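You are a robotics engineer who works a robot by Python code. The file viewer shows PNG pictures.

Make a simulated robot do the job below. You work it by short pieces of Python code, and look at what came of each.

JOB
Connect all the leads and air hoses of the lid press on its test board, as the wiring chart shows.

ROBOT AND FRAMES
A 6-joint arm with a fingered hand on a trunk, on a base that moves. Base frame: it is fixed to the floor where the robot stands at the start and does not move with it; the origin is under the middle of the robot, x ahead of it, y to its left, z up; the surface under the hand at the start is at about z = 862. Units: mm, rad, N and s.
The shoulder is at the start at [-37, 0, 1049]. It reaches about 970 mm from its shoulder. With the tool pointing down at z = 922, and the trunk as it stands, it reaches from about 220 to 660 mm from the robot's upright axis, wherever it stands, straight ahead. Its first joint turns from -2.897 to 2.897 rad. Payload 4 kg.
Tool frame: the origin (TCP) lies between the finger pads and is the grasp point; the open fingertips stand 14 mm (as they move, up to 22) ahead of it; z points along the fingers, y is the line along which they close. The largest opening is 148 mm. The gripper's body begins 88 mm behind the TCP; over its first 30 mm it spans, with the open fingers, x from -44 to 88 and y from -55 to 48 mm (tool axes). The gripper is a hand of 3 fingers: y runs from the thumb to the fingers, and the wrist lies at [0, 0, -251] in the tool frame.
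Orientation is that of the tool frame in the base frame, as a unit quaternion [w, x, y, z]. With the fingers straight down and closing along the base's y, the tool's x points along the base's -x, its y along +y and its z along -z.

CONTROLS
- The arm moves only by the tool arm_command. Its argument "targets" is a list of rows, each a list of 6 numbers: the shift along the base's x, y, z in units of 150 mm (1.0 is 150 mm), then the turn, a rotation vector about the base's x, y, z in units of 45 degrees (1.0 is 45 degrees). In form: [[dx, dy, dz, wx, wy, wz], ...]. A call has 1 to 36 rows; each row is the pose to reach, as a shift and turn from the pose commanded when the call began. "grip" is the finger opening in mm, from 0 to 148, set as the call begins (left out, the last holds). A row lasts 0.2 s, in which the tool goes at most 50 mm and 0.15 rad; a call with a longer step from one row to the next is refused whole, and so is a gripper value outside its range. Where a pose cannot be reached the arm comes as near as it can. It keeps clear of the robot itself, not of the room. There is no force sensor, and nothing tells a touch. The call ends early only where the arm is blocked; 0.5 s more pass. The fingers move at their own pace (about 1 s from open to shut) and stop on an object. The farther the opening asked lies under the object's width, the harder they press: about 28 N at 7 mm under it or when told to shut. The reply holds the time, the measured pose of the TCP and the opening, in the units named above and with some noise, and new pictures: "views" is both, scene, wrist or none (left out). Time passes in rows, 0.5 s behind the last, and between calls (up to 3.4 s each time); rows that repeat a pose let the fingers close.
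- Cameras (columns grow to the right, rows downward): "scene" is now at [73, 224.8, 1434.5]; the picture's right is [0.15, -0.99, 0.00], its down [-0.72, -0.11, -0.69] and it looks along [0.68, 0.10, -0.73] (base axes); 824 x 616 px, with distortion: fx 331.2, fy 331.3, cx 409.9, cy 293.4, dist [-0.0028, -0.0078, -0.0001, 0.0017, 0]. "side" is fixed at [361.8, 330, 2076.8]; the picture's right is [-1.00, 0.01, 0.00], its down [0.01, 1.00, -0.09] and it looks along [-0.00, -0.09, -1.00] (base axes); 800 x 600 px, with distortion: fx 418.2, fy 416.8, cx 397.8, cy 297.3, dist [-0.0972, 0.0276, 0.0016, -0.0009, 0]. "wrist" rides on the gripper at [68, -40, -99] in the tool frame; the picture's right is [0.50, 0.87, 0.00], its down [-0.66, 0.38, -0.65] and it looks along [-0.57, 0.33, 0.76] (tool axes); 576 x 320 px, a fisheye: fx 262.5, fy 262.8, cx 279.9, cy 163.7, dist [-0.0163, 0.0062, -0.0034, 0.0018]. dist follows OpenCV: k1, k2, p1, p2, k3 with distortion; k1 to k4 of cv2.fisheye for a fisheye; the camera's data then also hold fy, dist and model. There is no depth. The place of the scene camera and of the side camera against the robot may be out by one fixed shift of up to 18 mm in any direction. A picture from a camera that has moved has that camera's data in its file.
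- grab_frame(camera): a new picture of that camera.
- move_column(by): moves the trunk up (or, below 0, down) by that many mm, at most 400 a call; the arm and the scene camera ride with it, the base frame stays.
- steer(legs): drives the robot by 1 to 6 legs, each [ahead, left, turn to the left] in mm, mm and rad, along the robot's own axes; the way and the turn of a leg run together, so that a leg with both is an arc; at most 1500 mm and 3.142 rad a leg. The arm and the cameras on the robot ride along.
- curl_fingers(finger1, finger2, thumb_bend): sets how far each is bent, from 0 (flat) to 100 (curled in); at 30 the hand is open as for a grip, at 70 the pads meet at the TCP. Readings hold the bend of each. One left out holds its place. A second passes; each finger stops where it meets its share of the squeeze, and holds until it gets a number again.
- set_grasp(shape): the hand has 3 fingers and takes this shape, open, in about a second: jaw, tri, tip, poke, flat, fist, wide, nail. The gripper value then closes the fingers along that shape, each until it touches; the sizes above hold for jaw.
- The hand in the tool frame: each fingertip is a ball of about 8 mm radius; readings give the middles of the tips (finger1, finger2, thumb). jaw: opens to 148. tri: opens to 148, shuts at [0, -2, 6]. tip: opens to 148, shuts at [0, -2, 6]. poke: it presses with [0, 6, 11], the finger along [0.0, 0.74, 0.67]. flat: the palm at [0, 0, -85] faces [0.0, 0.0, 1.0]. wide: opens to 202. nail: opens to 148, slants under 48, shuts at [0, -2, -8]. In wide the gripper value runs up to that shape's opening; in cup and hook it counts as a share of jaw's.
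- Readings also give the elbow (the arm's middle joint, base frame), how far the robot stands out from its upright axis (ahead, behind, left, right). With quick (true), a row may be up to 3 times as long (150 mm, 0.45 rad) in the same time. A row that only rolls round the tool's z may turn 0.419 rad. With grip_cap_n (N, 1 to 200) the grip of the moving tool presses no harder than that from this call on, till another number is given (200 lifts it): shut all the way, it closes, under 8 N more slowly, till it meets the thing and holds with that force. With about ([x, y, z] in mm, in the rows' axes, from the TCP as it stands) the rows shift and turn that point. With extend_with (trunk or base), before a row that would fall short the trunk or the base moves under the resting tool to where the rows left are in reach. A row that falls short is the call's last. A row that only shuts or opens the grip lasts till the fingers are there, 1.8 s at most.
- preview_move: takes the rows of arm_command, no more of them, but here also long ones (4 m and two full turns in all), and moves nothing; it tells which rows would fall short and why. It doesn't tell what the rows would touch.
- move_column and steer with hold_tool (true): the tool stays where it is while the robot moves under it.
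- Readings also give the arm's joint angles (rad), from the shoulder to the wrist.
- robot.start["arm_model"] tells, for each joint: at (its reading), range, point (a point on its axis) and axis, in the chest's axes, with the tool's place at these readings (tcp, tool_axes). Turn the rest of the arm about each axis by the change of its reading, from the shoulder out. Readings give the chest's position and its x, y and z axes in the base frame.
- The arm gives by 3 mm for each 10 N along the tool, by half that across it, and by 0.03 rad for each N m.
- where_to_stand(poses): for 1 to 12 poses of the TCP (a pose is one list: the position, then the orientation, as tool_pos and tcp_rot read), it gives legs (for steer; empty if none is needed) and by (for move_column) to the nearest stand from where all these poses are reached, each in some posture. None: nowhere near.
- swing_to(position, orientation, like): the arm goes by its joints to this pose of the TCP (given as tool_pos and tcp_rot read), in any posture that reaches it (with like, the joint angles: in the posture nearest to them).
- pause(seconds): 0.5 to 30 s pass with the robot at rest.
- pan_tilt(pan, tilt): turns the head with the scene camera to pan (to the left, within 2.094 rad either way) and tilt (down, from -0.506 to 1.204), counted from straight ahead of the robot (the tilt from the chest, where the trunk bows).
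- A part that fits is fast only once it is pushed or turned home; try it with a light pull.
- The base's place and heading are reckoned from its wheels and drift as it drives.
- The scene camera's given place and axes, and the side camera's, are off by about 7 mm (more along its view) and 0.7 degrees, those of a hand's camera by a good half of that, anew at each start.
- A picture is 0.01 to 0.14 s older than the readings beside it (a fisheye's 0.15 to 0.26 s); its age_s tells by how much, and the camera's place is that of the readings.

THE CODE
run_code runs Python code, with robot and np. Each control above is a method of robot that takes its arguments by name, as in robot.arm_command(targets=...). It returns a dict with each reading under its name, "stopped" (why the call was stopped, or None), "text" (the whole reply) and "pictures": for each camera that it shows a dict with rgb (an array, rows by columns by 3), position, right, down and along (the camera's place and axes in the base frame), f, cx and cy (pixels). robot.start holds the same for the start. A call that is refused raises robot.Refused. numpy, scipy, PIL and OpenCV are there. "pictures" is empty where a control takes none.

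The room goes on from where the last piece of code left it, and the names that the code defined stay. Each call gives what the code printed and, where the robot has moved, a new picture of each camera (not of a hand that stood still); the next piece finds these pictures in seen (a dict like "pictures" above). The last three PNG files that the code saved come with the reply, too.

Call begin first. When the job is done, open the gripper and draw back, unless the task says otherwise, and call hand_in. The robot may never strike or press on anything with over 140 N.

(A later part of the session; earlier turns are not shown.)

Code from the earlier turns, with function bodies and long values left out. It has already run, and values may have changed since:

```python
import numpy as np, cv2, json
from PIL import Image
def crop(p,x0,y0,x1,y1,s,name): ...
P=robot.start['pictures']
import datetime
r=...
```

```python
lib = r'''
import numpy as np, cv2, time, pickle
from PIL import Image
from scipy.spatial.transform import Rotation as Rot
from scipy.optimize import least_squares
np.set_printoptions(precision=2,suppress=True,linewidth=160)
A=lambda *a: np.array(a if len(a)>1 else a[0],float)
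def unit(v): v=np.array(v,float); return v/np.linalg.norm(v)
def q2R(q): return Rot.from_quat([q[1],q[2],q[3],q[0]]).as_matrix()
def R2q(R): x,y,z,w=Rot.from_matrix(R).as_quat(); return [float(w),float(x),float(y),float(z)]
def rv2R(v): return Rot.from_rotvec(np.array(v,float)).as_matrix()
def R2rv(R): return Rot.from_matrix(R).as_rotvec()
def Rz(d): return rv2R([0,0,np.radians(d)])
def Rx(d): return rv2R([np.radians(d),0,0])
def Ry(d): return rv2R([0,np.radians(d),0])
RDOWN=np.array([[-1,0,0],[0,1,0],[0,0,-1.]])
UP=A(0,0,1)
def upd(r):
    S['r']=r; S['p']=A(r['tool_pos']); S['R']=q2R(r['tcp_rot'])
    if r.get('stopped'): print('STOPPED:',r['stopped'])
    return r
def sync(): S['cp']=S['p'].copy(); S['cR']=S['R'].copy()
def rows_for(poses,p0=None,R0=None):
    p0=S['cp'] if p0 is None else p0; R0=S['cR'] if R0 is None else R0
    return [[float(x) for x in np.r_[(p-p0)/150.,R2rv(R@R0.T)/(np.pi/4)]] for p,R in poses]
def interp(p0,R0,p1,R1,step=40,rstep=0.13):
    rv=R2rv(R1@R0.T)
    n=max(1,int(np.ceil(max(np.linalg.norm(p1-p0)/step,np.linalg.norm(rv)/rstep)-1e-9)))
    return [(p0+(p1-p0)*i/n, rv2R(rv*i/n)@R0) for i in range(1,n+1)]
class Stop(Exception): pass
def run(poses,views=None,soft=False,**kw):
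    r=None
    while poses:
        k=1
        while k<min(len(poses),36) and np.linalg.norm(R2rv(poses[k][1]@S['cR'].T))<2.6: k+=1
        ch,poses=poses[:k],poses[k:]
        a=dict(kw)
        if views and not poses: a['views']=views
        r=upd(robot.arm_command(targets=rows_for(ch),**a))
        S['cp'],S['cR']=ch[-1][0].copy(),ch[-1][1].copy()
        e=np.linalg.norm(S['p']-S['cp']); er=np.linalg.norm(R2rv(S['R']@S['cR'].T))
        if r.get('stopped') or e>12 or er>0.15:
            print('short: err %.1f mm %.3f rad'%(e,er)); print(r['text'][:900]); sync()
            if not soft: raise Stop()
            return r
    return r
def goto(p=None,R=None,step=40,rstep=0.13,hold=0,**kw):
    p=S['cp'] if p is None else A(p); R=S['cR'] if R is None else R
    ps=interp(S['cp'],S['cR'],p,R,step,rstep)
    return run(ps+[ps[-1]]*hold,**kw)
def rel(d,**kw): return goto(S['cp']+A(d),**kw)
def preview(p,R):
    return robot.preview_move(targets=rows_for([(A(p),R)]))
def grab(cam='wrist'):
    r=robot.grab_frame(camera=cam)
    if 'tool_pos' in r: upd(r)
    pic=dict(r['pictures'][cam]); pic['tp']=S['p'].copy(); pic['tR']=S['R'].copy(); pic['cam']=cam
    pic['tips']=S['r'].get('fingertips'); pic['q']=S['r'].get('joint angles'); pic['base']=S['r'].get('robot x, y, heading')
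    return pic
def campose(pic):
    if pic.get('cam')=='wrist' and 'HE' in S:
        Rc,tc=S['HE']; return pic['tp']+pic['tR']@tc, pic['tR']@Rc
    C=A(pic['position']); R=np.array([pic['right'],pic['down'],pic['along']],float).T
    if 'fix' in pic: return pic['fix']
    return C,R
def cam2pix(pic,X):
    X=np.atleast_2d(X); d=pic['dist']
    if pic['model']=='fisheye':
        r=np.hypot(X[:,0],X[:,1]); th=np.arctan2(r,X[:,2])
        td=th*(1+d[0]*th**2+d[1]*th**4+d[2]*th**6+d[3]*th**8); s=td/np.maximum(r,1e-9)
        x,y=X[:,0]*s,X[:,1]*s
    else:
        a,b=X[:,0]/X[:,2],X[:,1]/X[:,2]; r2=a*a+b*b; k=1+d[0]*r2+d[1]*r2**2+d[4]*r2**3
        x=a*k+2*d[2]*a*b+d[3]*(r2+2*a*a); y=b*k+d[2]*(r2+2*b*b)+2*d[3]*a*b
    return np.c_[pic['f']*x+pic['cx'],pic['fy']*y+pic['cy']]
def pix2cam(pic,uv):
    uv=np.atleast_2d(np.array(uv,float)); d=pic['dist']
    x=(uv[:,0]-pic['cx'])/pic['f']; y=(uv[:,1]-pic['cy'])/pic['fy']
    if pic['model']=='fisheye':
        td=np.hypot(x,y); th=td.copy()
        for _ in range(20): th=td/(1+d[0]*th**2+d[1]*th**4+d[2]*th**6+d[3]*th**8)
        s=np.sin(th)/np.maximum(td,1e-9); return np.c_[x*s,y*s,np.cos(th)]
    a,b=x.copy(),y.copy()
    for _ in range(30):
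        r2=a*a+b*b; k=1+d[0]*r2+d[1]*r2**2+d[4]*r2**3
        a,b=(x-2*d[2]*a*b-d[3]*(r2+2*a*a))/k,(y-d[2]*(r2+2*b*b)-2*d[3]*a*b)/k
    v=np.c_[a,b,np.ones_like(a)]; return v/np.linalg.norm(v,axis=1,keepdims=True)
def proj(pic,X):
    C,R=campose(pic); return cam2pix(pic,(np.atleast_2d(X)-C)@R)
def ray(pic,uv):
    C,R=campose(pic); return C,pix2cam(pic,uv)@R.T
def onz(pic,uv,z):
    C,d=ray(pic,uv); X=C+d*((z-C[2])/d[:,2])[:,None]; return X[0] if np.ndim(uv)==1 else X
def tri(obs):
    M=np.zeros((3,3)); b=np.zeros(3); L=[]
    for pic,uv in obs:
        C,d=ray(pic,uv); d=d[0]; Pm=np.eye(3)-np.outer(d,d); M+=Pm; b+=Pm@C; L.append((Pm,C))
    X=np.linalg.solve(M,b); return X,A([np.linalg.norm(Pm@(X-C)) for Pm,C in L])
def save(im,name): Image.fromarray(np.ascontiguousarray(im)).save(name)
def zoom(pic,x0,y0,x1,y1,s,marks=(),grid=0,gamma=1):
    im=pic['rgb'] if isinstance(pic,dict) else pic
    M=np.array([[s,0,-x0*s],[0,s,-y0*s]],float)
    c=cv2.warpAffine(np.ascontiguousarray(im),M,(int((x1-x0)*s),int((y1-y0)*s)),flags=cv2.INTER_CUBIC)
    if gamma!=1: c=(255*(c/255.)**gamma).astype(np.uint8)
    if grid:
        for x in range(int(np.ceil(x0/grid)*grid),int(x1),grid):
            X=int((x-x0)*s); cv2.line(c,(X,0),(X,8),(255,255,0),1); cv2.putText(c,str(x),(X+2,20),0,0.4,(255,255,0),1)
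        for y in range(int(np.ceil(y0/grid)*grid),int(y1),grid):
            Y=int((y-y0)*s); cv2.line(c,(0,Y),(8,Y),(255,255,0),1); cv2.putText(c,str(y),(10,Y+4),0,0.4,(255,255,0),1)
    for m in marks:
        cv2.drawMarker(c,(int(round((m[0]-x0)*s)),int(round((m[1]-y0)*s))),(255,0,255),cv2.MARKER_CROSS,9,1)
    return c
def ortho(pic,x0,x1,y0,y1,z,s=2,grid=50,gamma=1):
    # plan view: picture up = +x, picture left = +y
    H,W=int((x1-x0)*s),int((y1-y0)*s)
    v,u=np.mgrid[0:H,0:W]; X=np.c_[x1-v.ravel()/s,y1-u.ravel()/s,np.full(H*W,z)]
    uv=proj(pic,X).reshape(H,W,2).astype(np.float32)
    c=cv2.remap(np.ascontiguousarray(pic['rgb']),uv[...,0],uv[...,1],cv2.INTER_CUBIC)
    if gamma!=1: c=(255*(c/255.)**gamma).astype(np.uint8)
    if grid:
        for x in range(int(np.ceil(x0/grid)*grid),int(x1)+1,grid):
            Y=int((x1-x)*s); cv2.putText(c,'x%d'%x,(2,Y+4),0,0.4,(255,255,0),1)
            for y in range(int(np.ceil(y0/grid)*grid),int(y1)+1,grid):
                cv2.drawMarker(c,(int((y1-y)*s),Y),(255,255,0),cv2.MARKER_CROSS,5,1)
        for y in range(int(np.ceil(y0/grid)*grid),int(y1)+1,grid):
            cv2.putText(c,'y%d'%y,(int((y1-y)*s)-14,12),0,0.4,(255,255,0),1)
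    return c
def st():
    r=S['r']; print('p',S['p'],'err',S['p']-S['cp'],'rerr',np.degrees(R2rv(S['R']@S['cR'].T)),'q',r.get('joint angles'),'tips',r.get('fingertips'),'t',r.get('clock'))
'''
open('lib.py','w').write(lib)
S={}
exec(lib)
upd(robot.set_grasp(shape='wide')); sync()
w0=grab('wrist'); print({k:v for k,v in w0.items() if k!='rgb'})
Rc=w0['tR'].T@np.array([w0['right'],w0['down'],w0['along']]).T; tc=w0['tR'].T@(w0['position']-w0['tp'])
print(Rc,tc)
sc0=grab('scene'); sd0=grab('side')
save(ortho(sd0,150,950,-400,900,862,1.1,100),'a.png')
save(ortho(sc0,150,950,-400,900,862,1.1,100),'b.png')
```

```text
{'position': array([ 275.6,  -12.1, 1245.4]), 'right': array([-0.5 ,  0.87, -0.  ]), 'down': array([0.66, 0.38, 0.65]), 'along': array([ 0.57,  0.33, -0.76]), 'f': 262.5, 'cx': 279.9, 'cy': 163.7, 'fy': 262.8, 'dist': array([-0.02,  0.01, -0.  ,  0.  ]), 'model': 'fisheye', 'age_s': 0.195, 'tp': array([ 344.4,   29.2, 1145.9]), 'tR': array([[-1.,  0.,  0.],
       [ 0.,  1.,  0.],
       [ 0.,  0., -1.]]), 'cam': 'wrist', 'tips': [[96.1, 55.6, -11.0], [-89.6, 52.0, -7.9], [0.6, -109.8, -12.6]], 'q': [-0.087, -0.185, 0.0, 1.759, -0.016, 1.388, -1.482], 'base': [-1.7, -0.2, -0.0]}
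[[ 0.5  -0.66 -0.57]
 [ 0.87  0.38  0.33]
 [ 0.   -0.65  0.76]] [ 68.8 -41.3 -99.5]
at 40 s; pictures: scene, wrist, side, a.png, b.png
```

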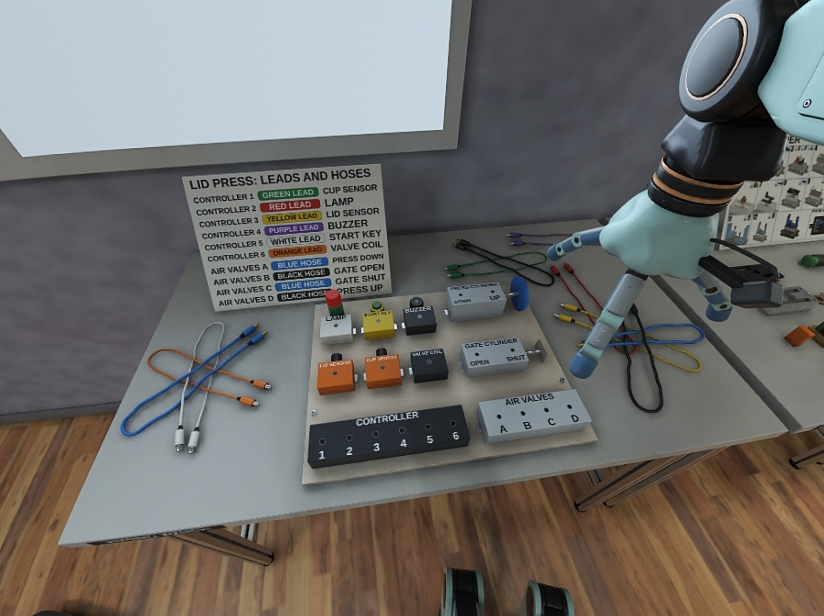

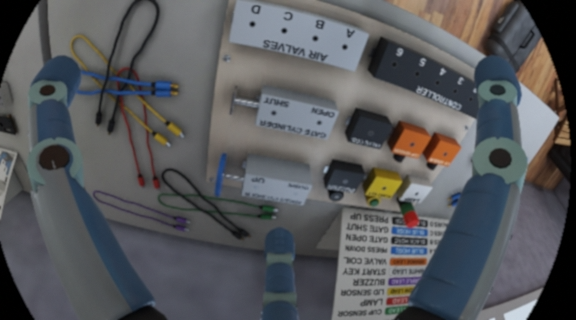

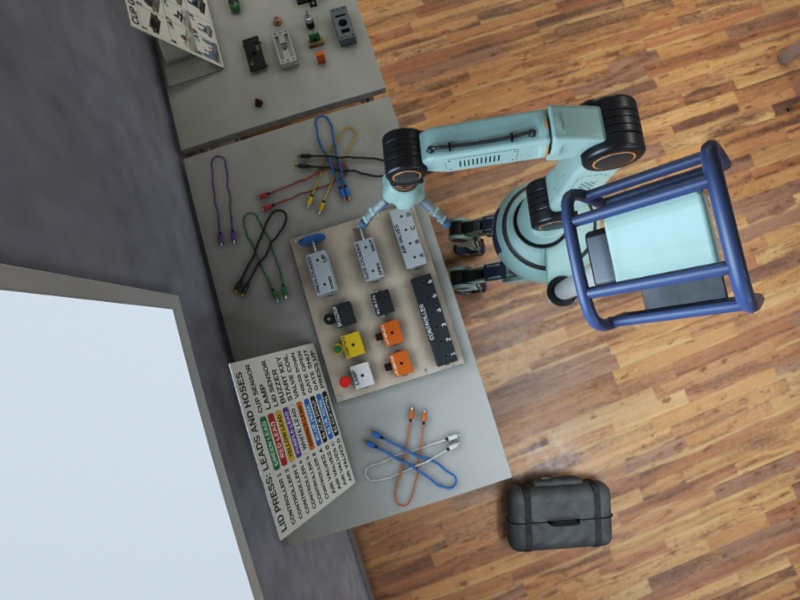

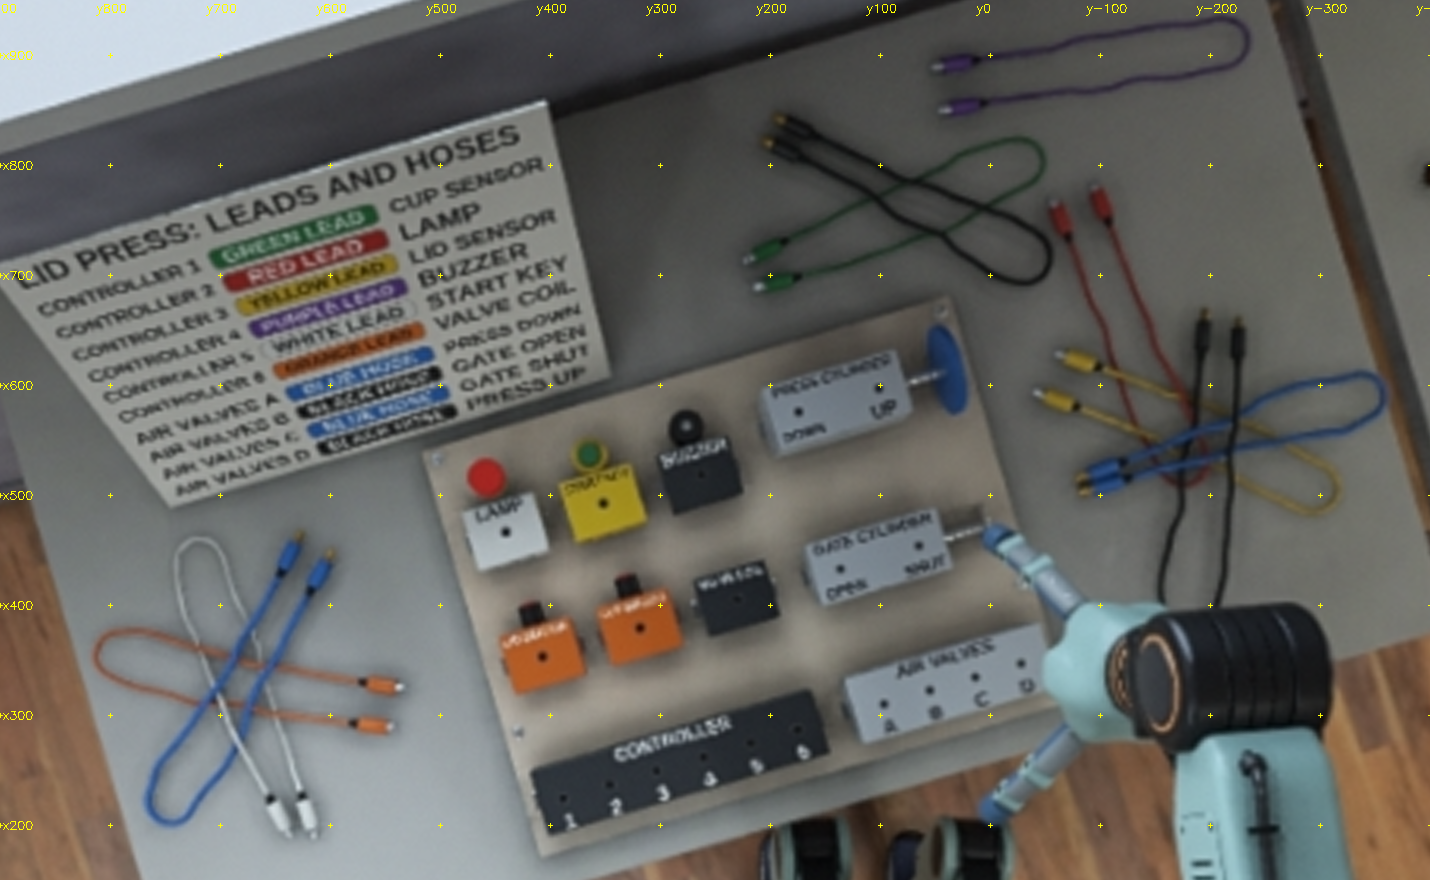

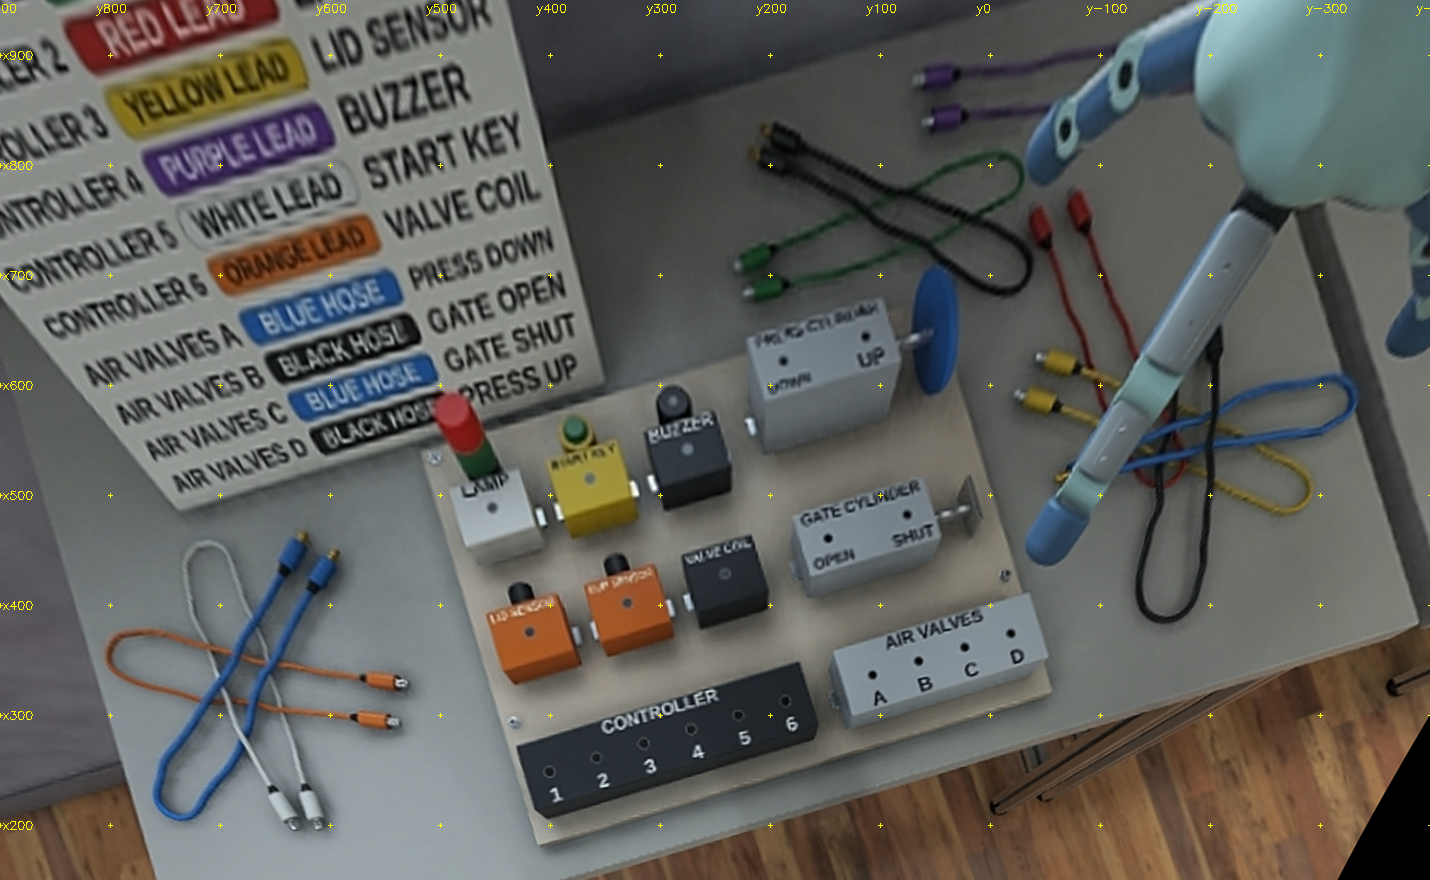

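```python
names='C1 C2 C3 C4 C5 C6 A B C D LID CUP COIL OPEN SHUT LAMP KEY BUZZ DOWN UP'.split()
sd=A([(797,798),(783,754),(768,711),(755,667),(743,624),(730,580),(704,501),(692,460),(679,419),(665,379),(664,819),(637,728),(609,637),(579,542),(558,471),(547,856),(519,764),(493,672),(434,582),(413,510)])
sc=A([(97,663),(178,652),(257,642),(336,631),(413,620),(490,609),(628,590),(699,580),(769,570),(839,560),(135,460),(278,442),(417,425),(561,403),(668,390),(137,316),(264,303),(389,290),(512,224),(608,214)])
sd=(sd+.5)/3-.5+A(180,90); sc=(sc+.5)/3-.5+A(290,220)
SK={}
for n,a,b in zip(names,sd,sc):
    X,e=tri([(sd0,a),(sc0,b)]); SK[n]=X; print(n,X,e)
CAL=[w0]
def look(p,R):
    goto(p,R,hold=1); w=grab('wrist'); CAL.append(w); st(); return w
w=look([380,150,1050],RDOWN)
save(zoom(w,0,0,576,320,2,proj(w,A(list(SK.values())))),'a.png')
w=look([360,250,1020],RDOWN)
save(zoom(w,0,0,576,320,2,proj(w,A(list(SK.values())))),'b.png')
```

```text
C1 [231.95 385.07 916.92] [1.01 1.01]
C2 [243.65 345.13 917.77] [0.2 0.2]
C3 [256.04 306.09 914.94] [0.75 0.75]
C4 [267.24 265.93 916.82] [1.55 1.55]
C5 [277.79 226.61 919.79] [2.2 2.2]
C6 [289.17 186.54 920.83] [3.35 3.35]
A [312.34 112.4  915.69] [5.17 5.17]
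B [323.38  73.7  915.61] [6.03 6.03]
C [335.49  34.16 913.46] [6.98 6.98]
D [348.6   -6.14 909.85] [7.21 7.21]
LID [353.72 404.38 903.42] [0.32 0.32]
CUP [377.4  320.55 906.38] [1.33 1.33]
COIL [402.39 236.93 906.13] [3.25 3.25]
OPEN [430.04 148.5  908.47] [4.97 4.97]
SHUT [450.08  80.9  907.78] [6.13 6.13]
LAMP [462.86 437.92 898.37] [0.66 0.66]
KEY [488.12 353.51 897.54] [2.16 2.16]
BUZZ [512.06 268.25 898.5 ] [3.6 3.6]
DOWN [563.86 186.69 924.07] [5.13 5.13]
UP [584.47 118.87 923.39] [5.76 5.76]
p [ 378.9  148.2 1048.2] err [-1.1 -1.8 -1.8] rerr [-0.11  0.    0.  ] q [-0.386, 0.035, 0.0, 1.792, -0.075, 1.148, -1.159] tips [[95.4, 54.7, -11.5], [-95.4, 54.7, -11.2], [0.6, -109.8, -12.6]] t 41.8
p [ 359.9  248.2 1020.6] err [-0.1 -1.8  0.6] rerr [-0.11 -0.11  0.  ] q [-0.616, 0.141, 0.0, 1.756, -0.119, 1.1, -0.908] tips [[95.4, 54.7, -11.5], [-95.4, 54.7, -11.2], [0.6, -109.8, -12.6]] t 42.9
at 43 s; pictures: scene, wrist, side, a.png, b.png
```

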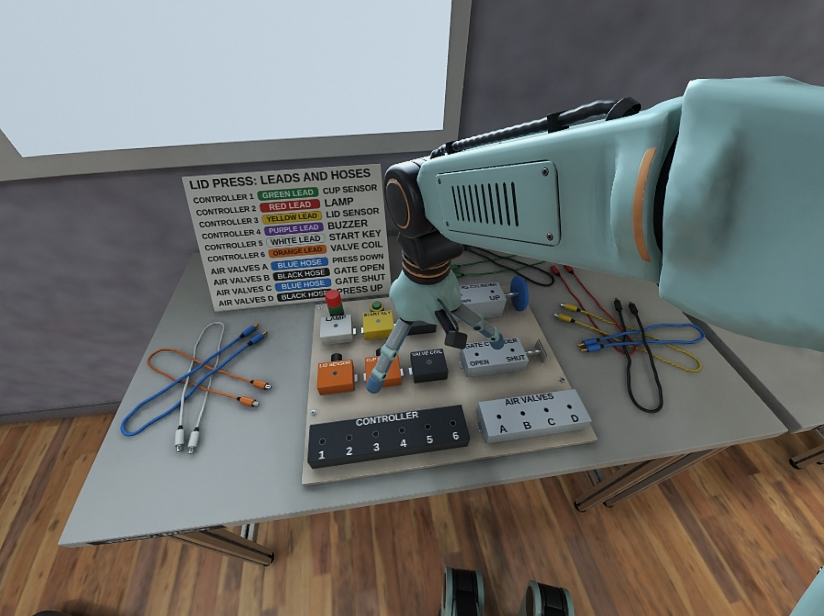

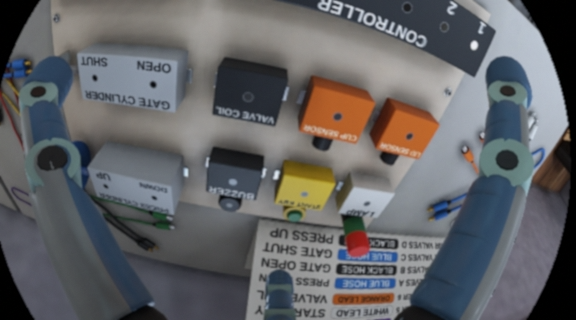

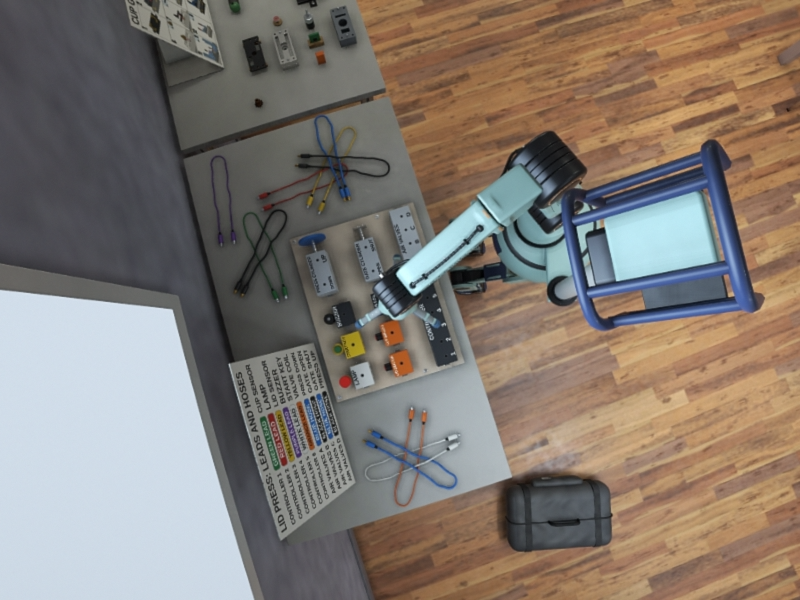

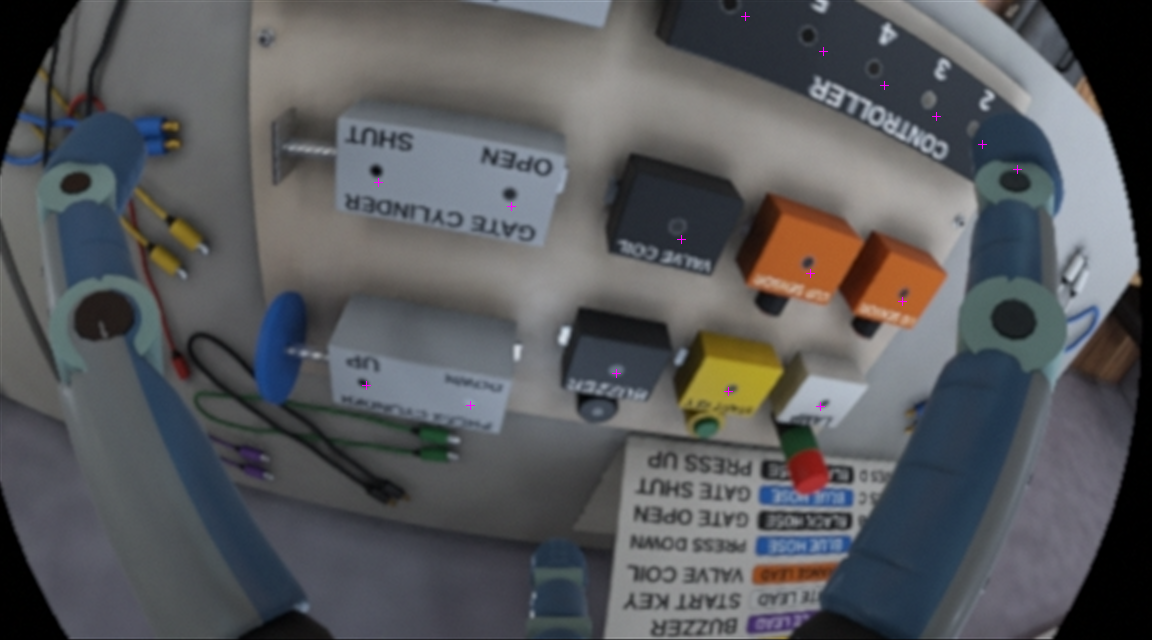

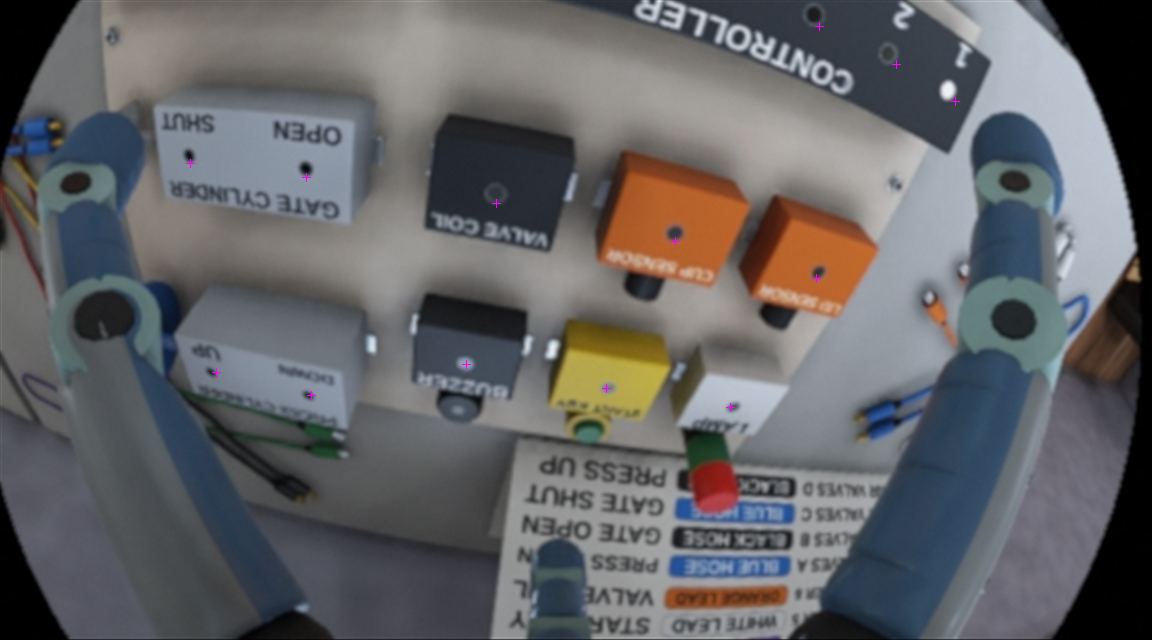

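```python
Rc_nom,tc_nom=Rc.copy(),tc.copy()
u_,s_,vt_=np.linalg.svd(Rc_nom); Rc_nom=u_@vt_
def orth(R): u,s,vt=np.linalg.svd(R); return u@vt
_grab0=grab
def grab(cam='wrist'):
    pic=_grab0(cam)
    pic['cp']=S['cp'].copy(); pic['cR']=S['cR'].copy()
    if cam=='wrist':
        pic['tR']=orth(np.array([pic['right'],pic['down'],pic['along']]).T)@Rc_nom.T
    return pic
CAL[0]['cp']=A(344.4,29.2,1145.9); CAL[1]['cp']=A(380,150,1050); CAL[2]['cp']=A(360,250,1020)
for c in CAL: c['cR']=RDOWN; c['tR']=orth(np.array([c['right'],c['down'],c['along']]).T)@Rc_nom.T
U_T=A(0.866,-0.5,0); V_T=A(0.5,0.866,0); Z_T=A(0,0,1)
def Rview(yaw,tilt,roll=0):
    # camera side points to heading yaw+180 at tilt 0; tilt>0 brings the camera over the TCP
    R0=Rz(yaw-30)@RDOWN
    return R0@rv2R(V_T*np.radians(tilt))@rv2R(U_T*np.radians(roll))
print(Rview(0,20)@tc_nom, Rview(0,20)@Rc_nom[:,2])
views=[([330,300,1030],30,20,0),([300,200,1030],30,25,0),([330,80,1030],0,25,0),([420,80,1040],-20,20,0),([480,150,1050],20,25,0),([470,300,1050],40,25,0),([380,330,1030],80,15,0),([330,250,1030],110,10,0),([380,150,1030],100,10,0)]
for p,y,t,ro in views:
    pr=preview(p,Rview(y,t,ro)); print(p,y,t,pr['text'][:300])
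```

```text
[-41.36  -1.37 120.94] [ 0.36 -0.   -0.93]
[330, 300, 1030] 30 20 every row is in reach
fingertips at the last pose, as now bent (base frame): [[242.0, 357.0, 1061.0], [423.0, 352.0, 1004.0], [337.0, 193.0, 1062.0]]
[300, 200, 1030] 30 25 every row is in reach
fingertips at the last pose, as now bent (base frame): [[214.0, 258.0, 1065.0], [390.0, 250.0, 994.0], [309.0, 95.0, 1066.0]]
[330, 80, 1030] 0 25 every row is in reach
fingertips at the last pose, as now bent (base frame): [[286.0, 173.0, 1065.0], [434.0, 78.0, 994.0], [286.0, -16.0, 1066.0]]
[420, 80, 1040] -20 20 every row is in reach
fingertips at the last pose, as now bent (base frame): [[408.0, 184.0, 1071.0], [521.0, 42.0, 1014.0], [344.0, 6.0, 1072.0]]
[480, 150, 1050] 20 25 every row is in reach
fingertips at the last pose, as now bent (base frame): [[406.0, 222.0, 1085.0], [578.0, 184.0, 1014.0], [471.0, 45.0, 1086.0]]
[470, 300, 1050] 40 25 would fall short: row 1 (row 1: joint 5 at its end (1 is at the shoulder); short by 10.0 mm and 0.035 rad; the last pose is in reach with the trunk moved by 50.0 mm; with extend_with the robot looks for a place from which the rows are in reach)
fingertips at the last pose, as now bent (base frame): 
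[380, 330, 1030] 80 15 every row is in reach
fingertips at the last pose, as now bent (base frame): [[278.0, 296.0, 1056.0], [399.0, 436.0, 1013.0], [465.0, 263.0, 1057.0]]
[330, 250, 1030] 110 10 every row is in reach
fingertips at the last pose, as now bent (base frame): [[258.0, 167.0, 1052.0], [292.0, 352.0, 1023.0], [436.0, 232.0, 1053.0]]
[380, 150, 1030] 100 10 every row is in reach
fingertips at the last pose, as now bent (base frame): [[295.0, 81.0, 1052.0], [361.0, 257.0, 1022.0], [482.0, 114.0, 1053.0]]
at 43 s; pictures: scene, wrist, side
```

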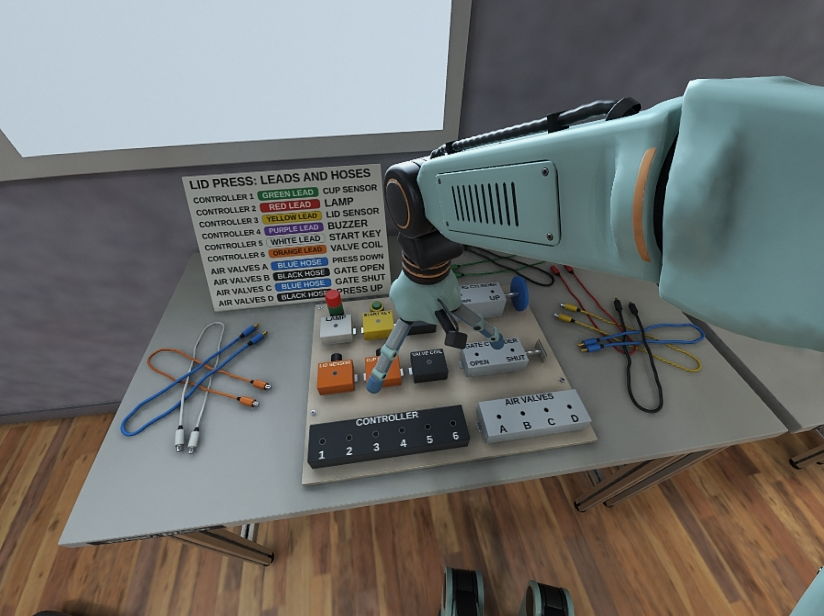

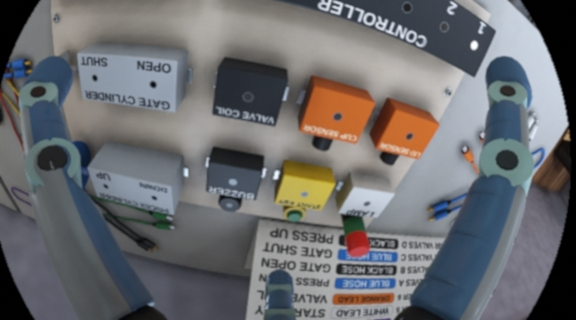

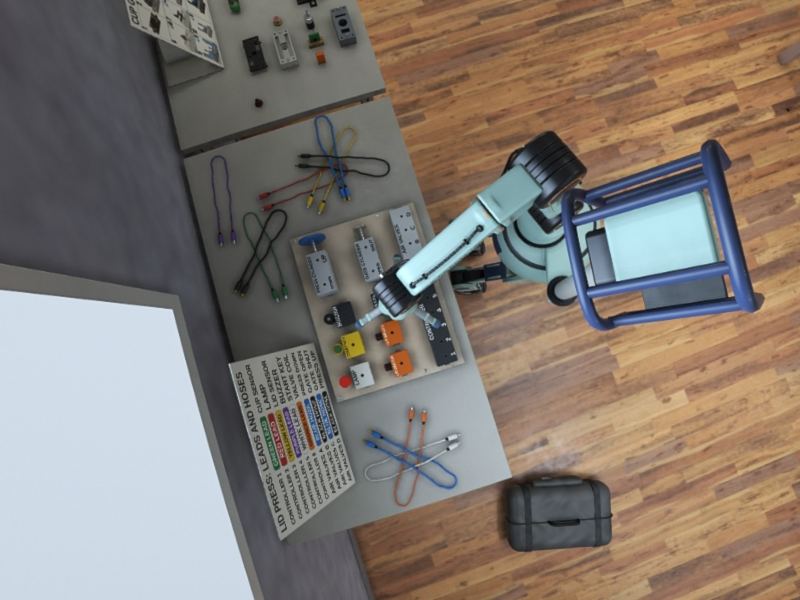

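```python
for nm,a,b in [('TL',(280,540),(182,176)),('TR',(229,363),(381,164)),('BL',(355,482),(214,311)),('BR',(313,343),(392,293))]:
    print(nm,*tri([(sd0,a),(sc0,b)]))
views=[([330,300,1030],30,20,0),([300,200,1030],30,25,0),([330,80,1030],0,25,0),([420,80,1040],-20,20,0),([480,150,1050],20,25,0),([450,290,1040],40,18,0),([380,330,1030],80,15,0),([330,250,1030],110,10,0),([380,150,1030],100,10,0),([330,150,1040],30,-10,0),([320,100,1030],-40,10,0),([330,300,1040],-20,10,15)]
ims=[]
for p,y,t,ro in views:
    if 'every row' not in preview(p,Rview(y,t,ro))['text']: print('skip',p); continue
    w=look(p,Rview(y,t,ro)); ims.append(zoom(w,0,0,576,320,1,proj(w,A(list(SK.values())))))
def mosaic(ims,n):
    ims=list(ims)
    while len(ims)%n: ims.append(np.zeros_like(ims[0]))
    return np.vstack([np.hstack(ims[i:i+n]) for i in range(0,len(ims),n)])
save(mosaic(ims,3),'a.png')
```

```text
TL [ 639.11  793.19 1105.33] [2.46 2.46]
TR [ 757.33  390.93 1103.16] [2.36 2.36]
BL [490.93 747.04 853.93] [1.29 1.29]
BR [608.93 348.6  855.24] [1.61 1.61]
p [ 330.2  299.7 1032.9] err [ 0.2 -0.3  2.9] rerr [-0.02 -0.27  0.03] q [-0.714, 0.386, 0.0, 1.403, -0.051, 1.557, -0.834] tips [[95.4, 54.7, -11.5], [-95.4, 54.7, -11.2], [0.6, -109.8, -12.6]] t 44.0
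p [ 302.4  197.9 1032. ] err [ 2.4 -2.1  2. ] rerr [ 0.12 -0.19 -0.12] q [-0.578, 0.222, 0.0, 1.67, -0.068, 1.534, -0.96] tips [[95.4, 54.7, -11.5], [-95.4, 54.7, -11.2], [0.6, -109.8, -12.6]] t 45.2
p [ 328.3   76.6 1031.6] err [-1.7 -3.4  1.6] rerr [ 0.05 -0.15 -0.16] q [-0.178, 0.15, 0.0, 1.744, 0.045, 1.499, -0.876] tips [[95.4, 54.7, -11.5], [-95.4, 54.7, -11.2], [0.6, -109.8, -12.6]] t 46.8
p [ 420.5   79.2 1042.7] err [ 0.5 -0.8  2.7] rerr [ 0.02 -0.01  0.04] q [-0.099, 0.293, 0.0, 1.464, 0.133, 1.524, -0.625] tips [[95.4, 54.7, -11.5], [-95.4, 54.7, -11.2], [0.6, -109.8, -12.6]] t 47.9
p [ 480.3  148.7 1050.3] err [ 0.3 -1.3  0.3] rerr [ 0.07  0.08 -0.01] q [-0.314, 0.637, 0.0, 0.881, -0.068, 1.89, -1.082] tips [[95.4, 54.7, -11.5], [-95.4, 54.7, -11.2], [0.6, -109.8, -12.6]] t 49.7
p [ 449.7  289.1 1039.5] err [-0.3 -0.9 -0.5] rerr [-0.23 -0.02  0.25] q [-0.599, 0.653, 0.0, 0.887, -0.134, 1.768, -1.147] tips [[95.4, 54.7, -11.5], [-95.4, 54.7, -11.2], [0.6, -109.8, -12.6]] t 51.1
p [ 381.1  327.8 1030.5] err [ 1.1 -2.2  0.5] rerr [-0.12 -0.05 -0.12] q [-0.799, 0.459, 0.0, 1.279, -0.276, 1.501, -1.588] tips [[95.4, 54.7, -11.5], [-95.4, 54.7, -11.2], [0.6, -109.8, -12.6]] t 53.0
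p [ 329.4  247.5 1030.4] err [-0.6 -2.5  0.4] rerr [ 0.12 -0.15  0.25] q [-0.757, 0.119, 0.0, 1.791, -0.307, 1.185, -2.087] tips [[95.4, 54.7, -11.5], [-95.4, 54.7, -11.2], [0.6, -109.8, -12.6]] t 54.4
p [ 380.2  148.4 1030.9] err [ 0.2 -1.6  0.9] rerr [ 0.12  0.23 -0.12] q [-0.482, 0.086, 0.0, 1.796, -0.267, 1.169, -2.199] tips [[95.4, 54.7, -11.5], [-95.3, 55.3, -12.0], [0.6, -109.8, -12.6]] t 55.6
p [ 330.2  147.7 1040.4] err [ 0.2 -2.3  0.4] rerr [-0.19 -0.18  0.09] q [-0.422, -0.182, 0.0, 2.098, -0.073, 0.887, -1.121] tips [[95.4, 54.7, -11.5], [-95.3, 55.3, -12.0], [0.6, -109.8, -12.6]] t 58.0
p [ 317.9   97.1 1029.9] err [-2.1 -2.9 -0.1] rerr [-0.14  0.13 -0.11] q [-0.204, -0.07, 0.0, 1.984, 0.106, 1.164, -0.192] tips [[95.4, 54.7, -11.5], [-95.3, 55.3, -12.0], [0.6, -109.8, -12.6]] t 60.4
p [ 330.3  300.4 1040.9] err [0.3 0.4 0.9] rerr [-0.01  0.27 -0.16] q [-0.737, 0.368, 0.0, 1.405, -0.086, 1.552, 0.044] tips [[95.4, 54.7, -11.5], [-95.3, 55.3, -12.0], [0.6, -109.8, -12.6]] t 62.2
at 62 s; pictures: scene, wrist, side, a.png
```

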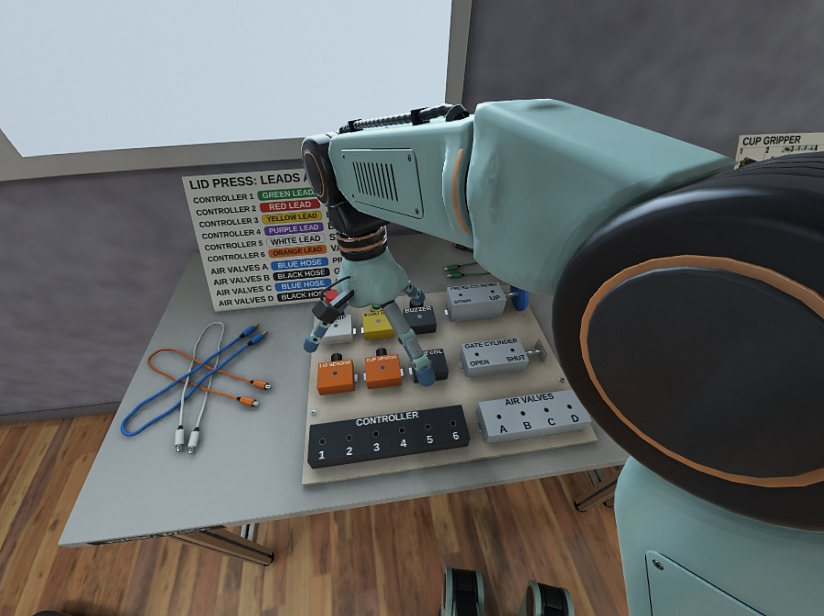

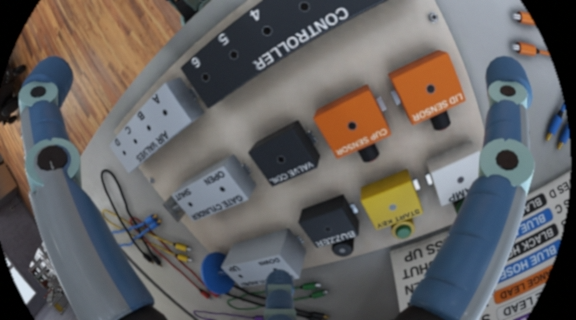

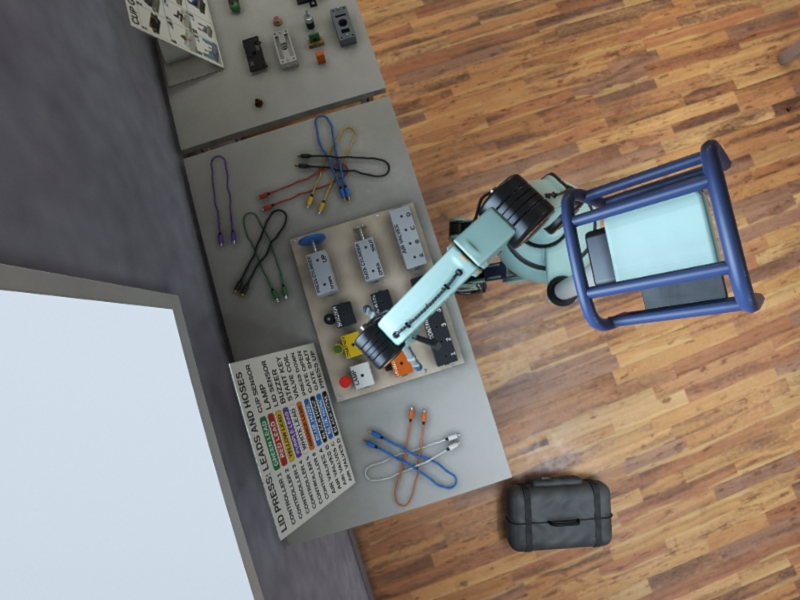

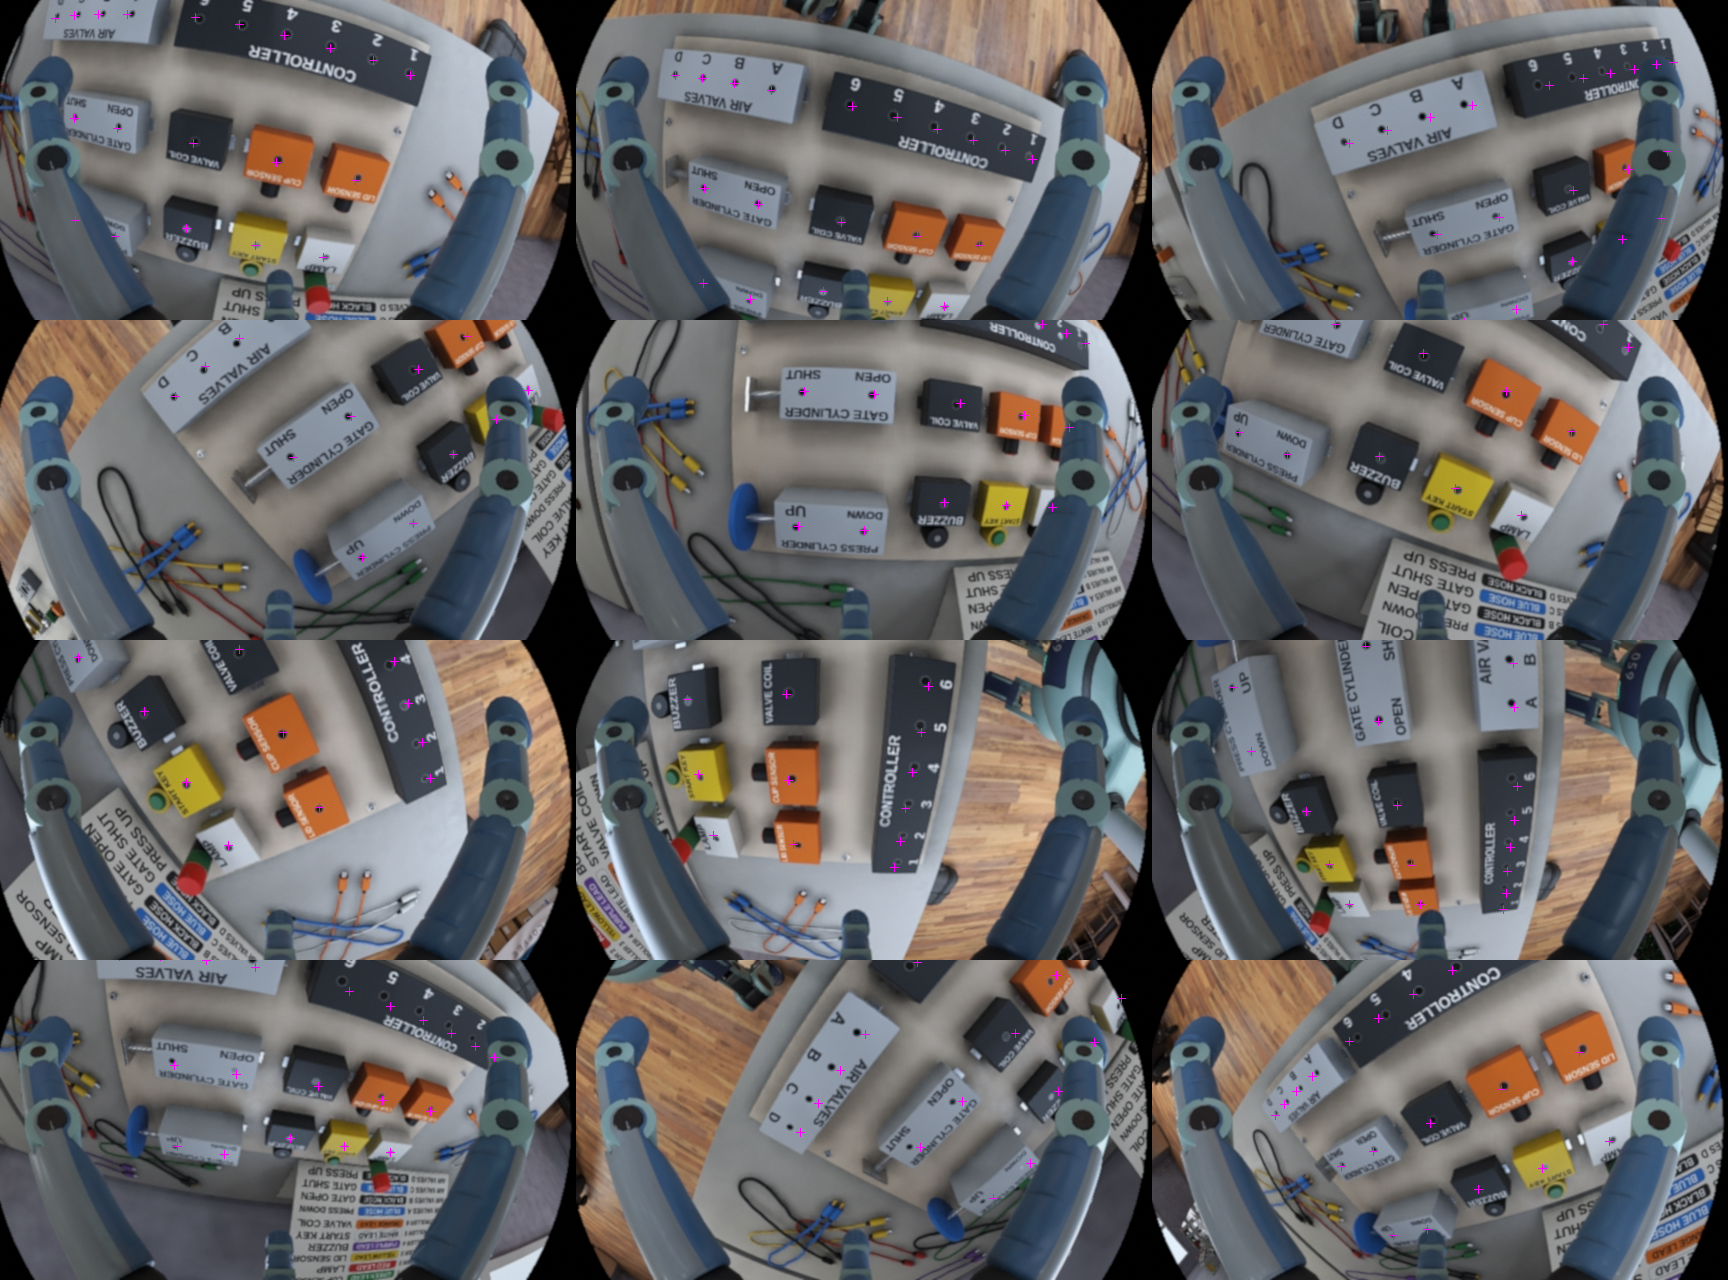

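```python
def patch(pic,X,half,res,ex=A(1,0,0),ey=A(0,1,0)):
    n=int(round(half/res)); g=np.arange(-n,n+1)*res
    a,b=np.meshgrid(g,g,indexing='ij'); Pts=X+a.reshape(-1,1)*ex+b.reshape(-1,1)*ey
    uv=proj(pic,Pts).reshape(len(g),len(g),2).astype(np.float32)
    ok=(uv[...,0].min()>0)&(uv[...,1].min()>0)&(uv[...,0].max()<pic['rgb'].shape[1]-1)&(uv[...,1].max()<pic['rgb'].shape[0]-1)
    return cv2.remap(pic['rgb'].astype(np.float32),uv[...,0],uv[...,1],cv2.INTER_CUBIC,borderMode=cv2.BORDER_REPLICATE),g,ok
def ringk(res,rmax=7.0,dr=1.0):
    n=int(np.ceil(rmax/res))+1; g=np.arange(-n,n+1)*res; r=np.hypot(*np.meshgrid(g,g))
    W=np.clip((rmax-r)/res+.5,0,1)
    B=np.array([np.clip(1-abs(r-c)/dr,0,1) for c in np.arange(0,rmax+dr,dr)]+[]).reshape(-1,r.size)
    B=np.vstack([np.ones(r.size),B[:-2]])*np.sqrt(W.ravel())
    Q,_=np.linalg.qr(B.T); K=(Q.T*np.sqrt(W.ravel())).reshape(-1,*r.shape)
    return K.astype(np.float32),W.astype(np.float32)
RK,RW=ringk(0.33)
def findsock(pic,X,srch=6):
    res=0.33; im,g,ok=patch(pic,X,srch+7.7,res)
    ex=0; tot=0
    for ch in range(3):
        I=np.ascontiguousarray(im[...,ch]-im[...,ch].mean())
        cs=[cv2.matchTemplate(I,k,cv2.TM_CCORR) for k in RK]
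        ex=ex+sum(c**2 for c in cs[1:]); tot=tot+cv2.matchTemplate(I*I,RW,cv2.TM_CCORR)-cs[0]**2
    sc=ex/(tot+RW.sum()*3*2.0)
    i,j=np.unravel_index(np.argmax(sc),sc.shape); off=(RW.shape[0]-1)//2
    if i in(0,sc.shape[0]-1) or j in(0,sc.shape[1]-1): return None
    di=.5*(sc[i-1,j]-sc[i+1,j])/(sc[i-1,j]-2*sc[i,j]+sc[i+1,j]); dj=.5*(sc[i,j-1]-sc[i,j+1])/(sc[i,j-1]-2*sc[i,j]+sc[i,j+1])
    Y=X+A(g[i+off]+di*res,g[j+off]+dj*res,0); uv=proj(pic,Y)[0]
    H,W=pic['rgb'].shape[:2]
    if not(5<uv[0]<W-6 and 5<uv[1]<H-6): return None
    return uv,float(sc[i,j]),Y
def detect_all(pics,srch,thr=0.6):
    obs=[]
    for k,w in enumerate(pics):
        for j,n in enumerate(names):
            uv=proj(w,SK[n])[0]
            if not(0<uv[0]<w['rgb'].shape[1] and 0<uv[1]<w['rgb'].shape[0]): continue
            f=findsock(w,SK[n],srch)
            if f and f[1]>thr: obs.append((k,j,*f[0],f[1]))
    return A(obs)
def BA(pics,obs,sp=1.0,sr=0.002,use='t',intr=False):
    K=len(pics); X0=A([SK[n] for n in names])
    ki=obs[:,0].astype(int); ji=obs[:,1].astype(int)
    def unpack(x): return x[:3],x[3:6],x[6:66].reshape(20,3),x[66:66+6*K].reshape(K,6),x[66+6*K:]
    def f(x):
        dr,dt,X,D,I=unpack(x); R_=Rc_nom@rv2R(dr*1e-3); t_=tc_nom+dt; res=np.zeros((len(obs),2))
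        for k,w in enumerate(pics):
            m=ki==k
            tR=rv2R(D[k,3:]*1e-3)@w[use+'R']; tp=w[use+'p']+D[k,:3]
            ww=dict(w)
            if intr: ww['f']=w['f']+I[0]; ww['fy']=w['fy']+I[1]; ww['cx']=w['cx']+I[2]; ww['cy']=w['cy']+I[3]
            res[m]=cam2pix(ww,(X[ji[m]]-(tp+tR@t_))@(tR@R_))-obs[m,2:4]
        f.res=res
        rr=res/0.25; nr=np.linalg.norm(rr,axis=1,keepdims=True); rr=rr*np.sqrt(np.log1p(nr**2/4)*4)/np.maximum(nr,1e-9)
        return np.r_[rr.ravel(),(D[:,:3]/sp).ravel(),(D[:,3:]*1e-3/sr).ravel(),((X-X0)/50).ravel(),dt/5,I/5]
    x=np.r_[np.zeros(6),X0.ravel(),np.zeros(6*K),np.zeros(4)]
    s=least_squares(f,x,max_nfev=60); f(s.x)
    return unpack(s.x),f.res,s
obs=detect_all(CAL,10); print(len(obs))
(dr,dt,X,D,I),res,s=BA(CAL,obs)
print(dr,dt,np.median(np.linalg.norm(res,axis=1)),(np.linalg.norm(res,axis=1)>1).sum()); print(X); print(D)
```

```text
183
[ 0.97  3.27 -1.95] [-0.92  2.57  4.88] 0.07911231832509032 5
[[224.99 391.14 896.33]
 [237.51 349.85 896.4 ]
 [250.05 308.52 896.62]
 [262.49 267.32 896.65]
 [274.92 226.13 896.6 ]
 [287.35 185.03 896.6 ]
 [310.13 109.12 897.03]
 [322.22  69.08 897.04]
 [334.29  29.02 897.06]
 [346.34 -11.05 897.06]
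 [350.01 410.22 891.73]
 [375.91 323.88 891.85]
 [401.77 237.79 891.85]
 [428.73 147.89 897.93]
 [449.41  79.11 897.98]
 [460.39 443.43 891.92]
 [486.05 357.03 892.05]
 [511.81 270.82 892.16]
 [562.5  188.08 920.26]
 [583.37 119.18 920.17]]
[[ -0.58  -1.33   0.68   0.67   0.14   2.03]
 [  0.94   0.69  -0.27  -1.36  -0.31   0.58]
 [ -0.01  -0.1   -0.12  -1.52  -1.03   1.98]
 [  0.03  -0.58  -0.41  -0.88   1.3    0.27]
 [ -2.03  -0.09  -0.49   0.3   -0.02   1.01]
 [  0.75   1.03  -0.66   0.9   -0.33  -1.94]
 [ -0.58  -1.44  -1.24  -0.77   1.72  -2.03]
 [ -0.04  -0.19  -0.46  -0.37  -0.21   1.01]
 [  0.05  -0.63   0.37   0.18   0.39   2.01]
 [ -1.76  -0.16   1.3   -0.09   0.39   1.16]
 [  2.16   2.61  -0.28  -0.16   0.65 -12.3 ]
 [ -0.49  -0.36   0.27   1.13  -0.41   0.95]
 [ -0.96  -0.23   0.3   -0.12  -0.41   2.22]
 [  2.84   1.62   0.49   0.76  -1.57   1.54]
 [ -0.3   -0.85   0.64  -0.49  -0.21   1.27]]
at 62 s; pictures: none, as the robot has not moved
```

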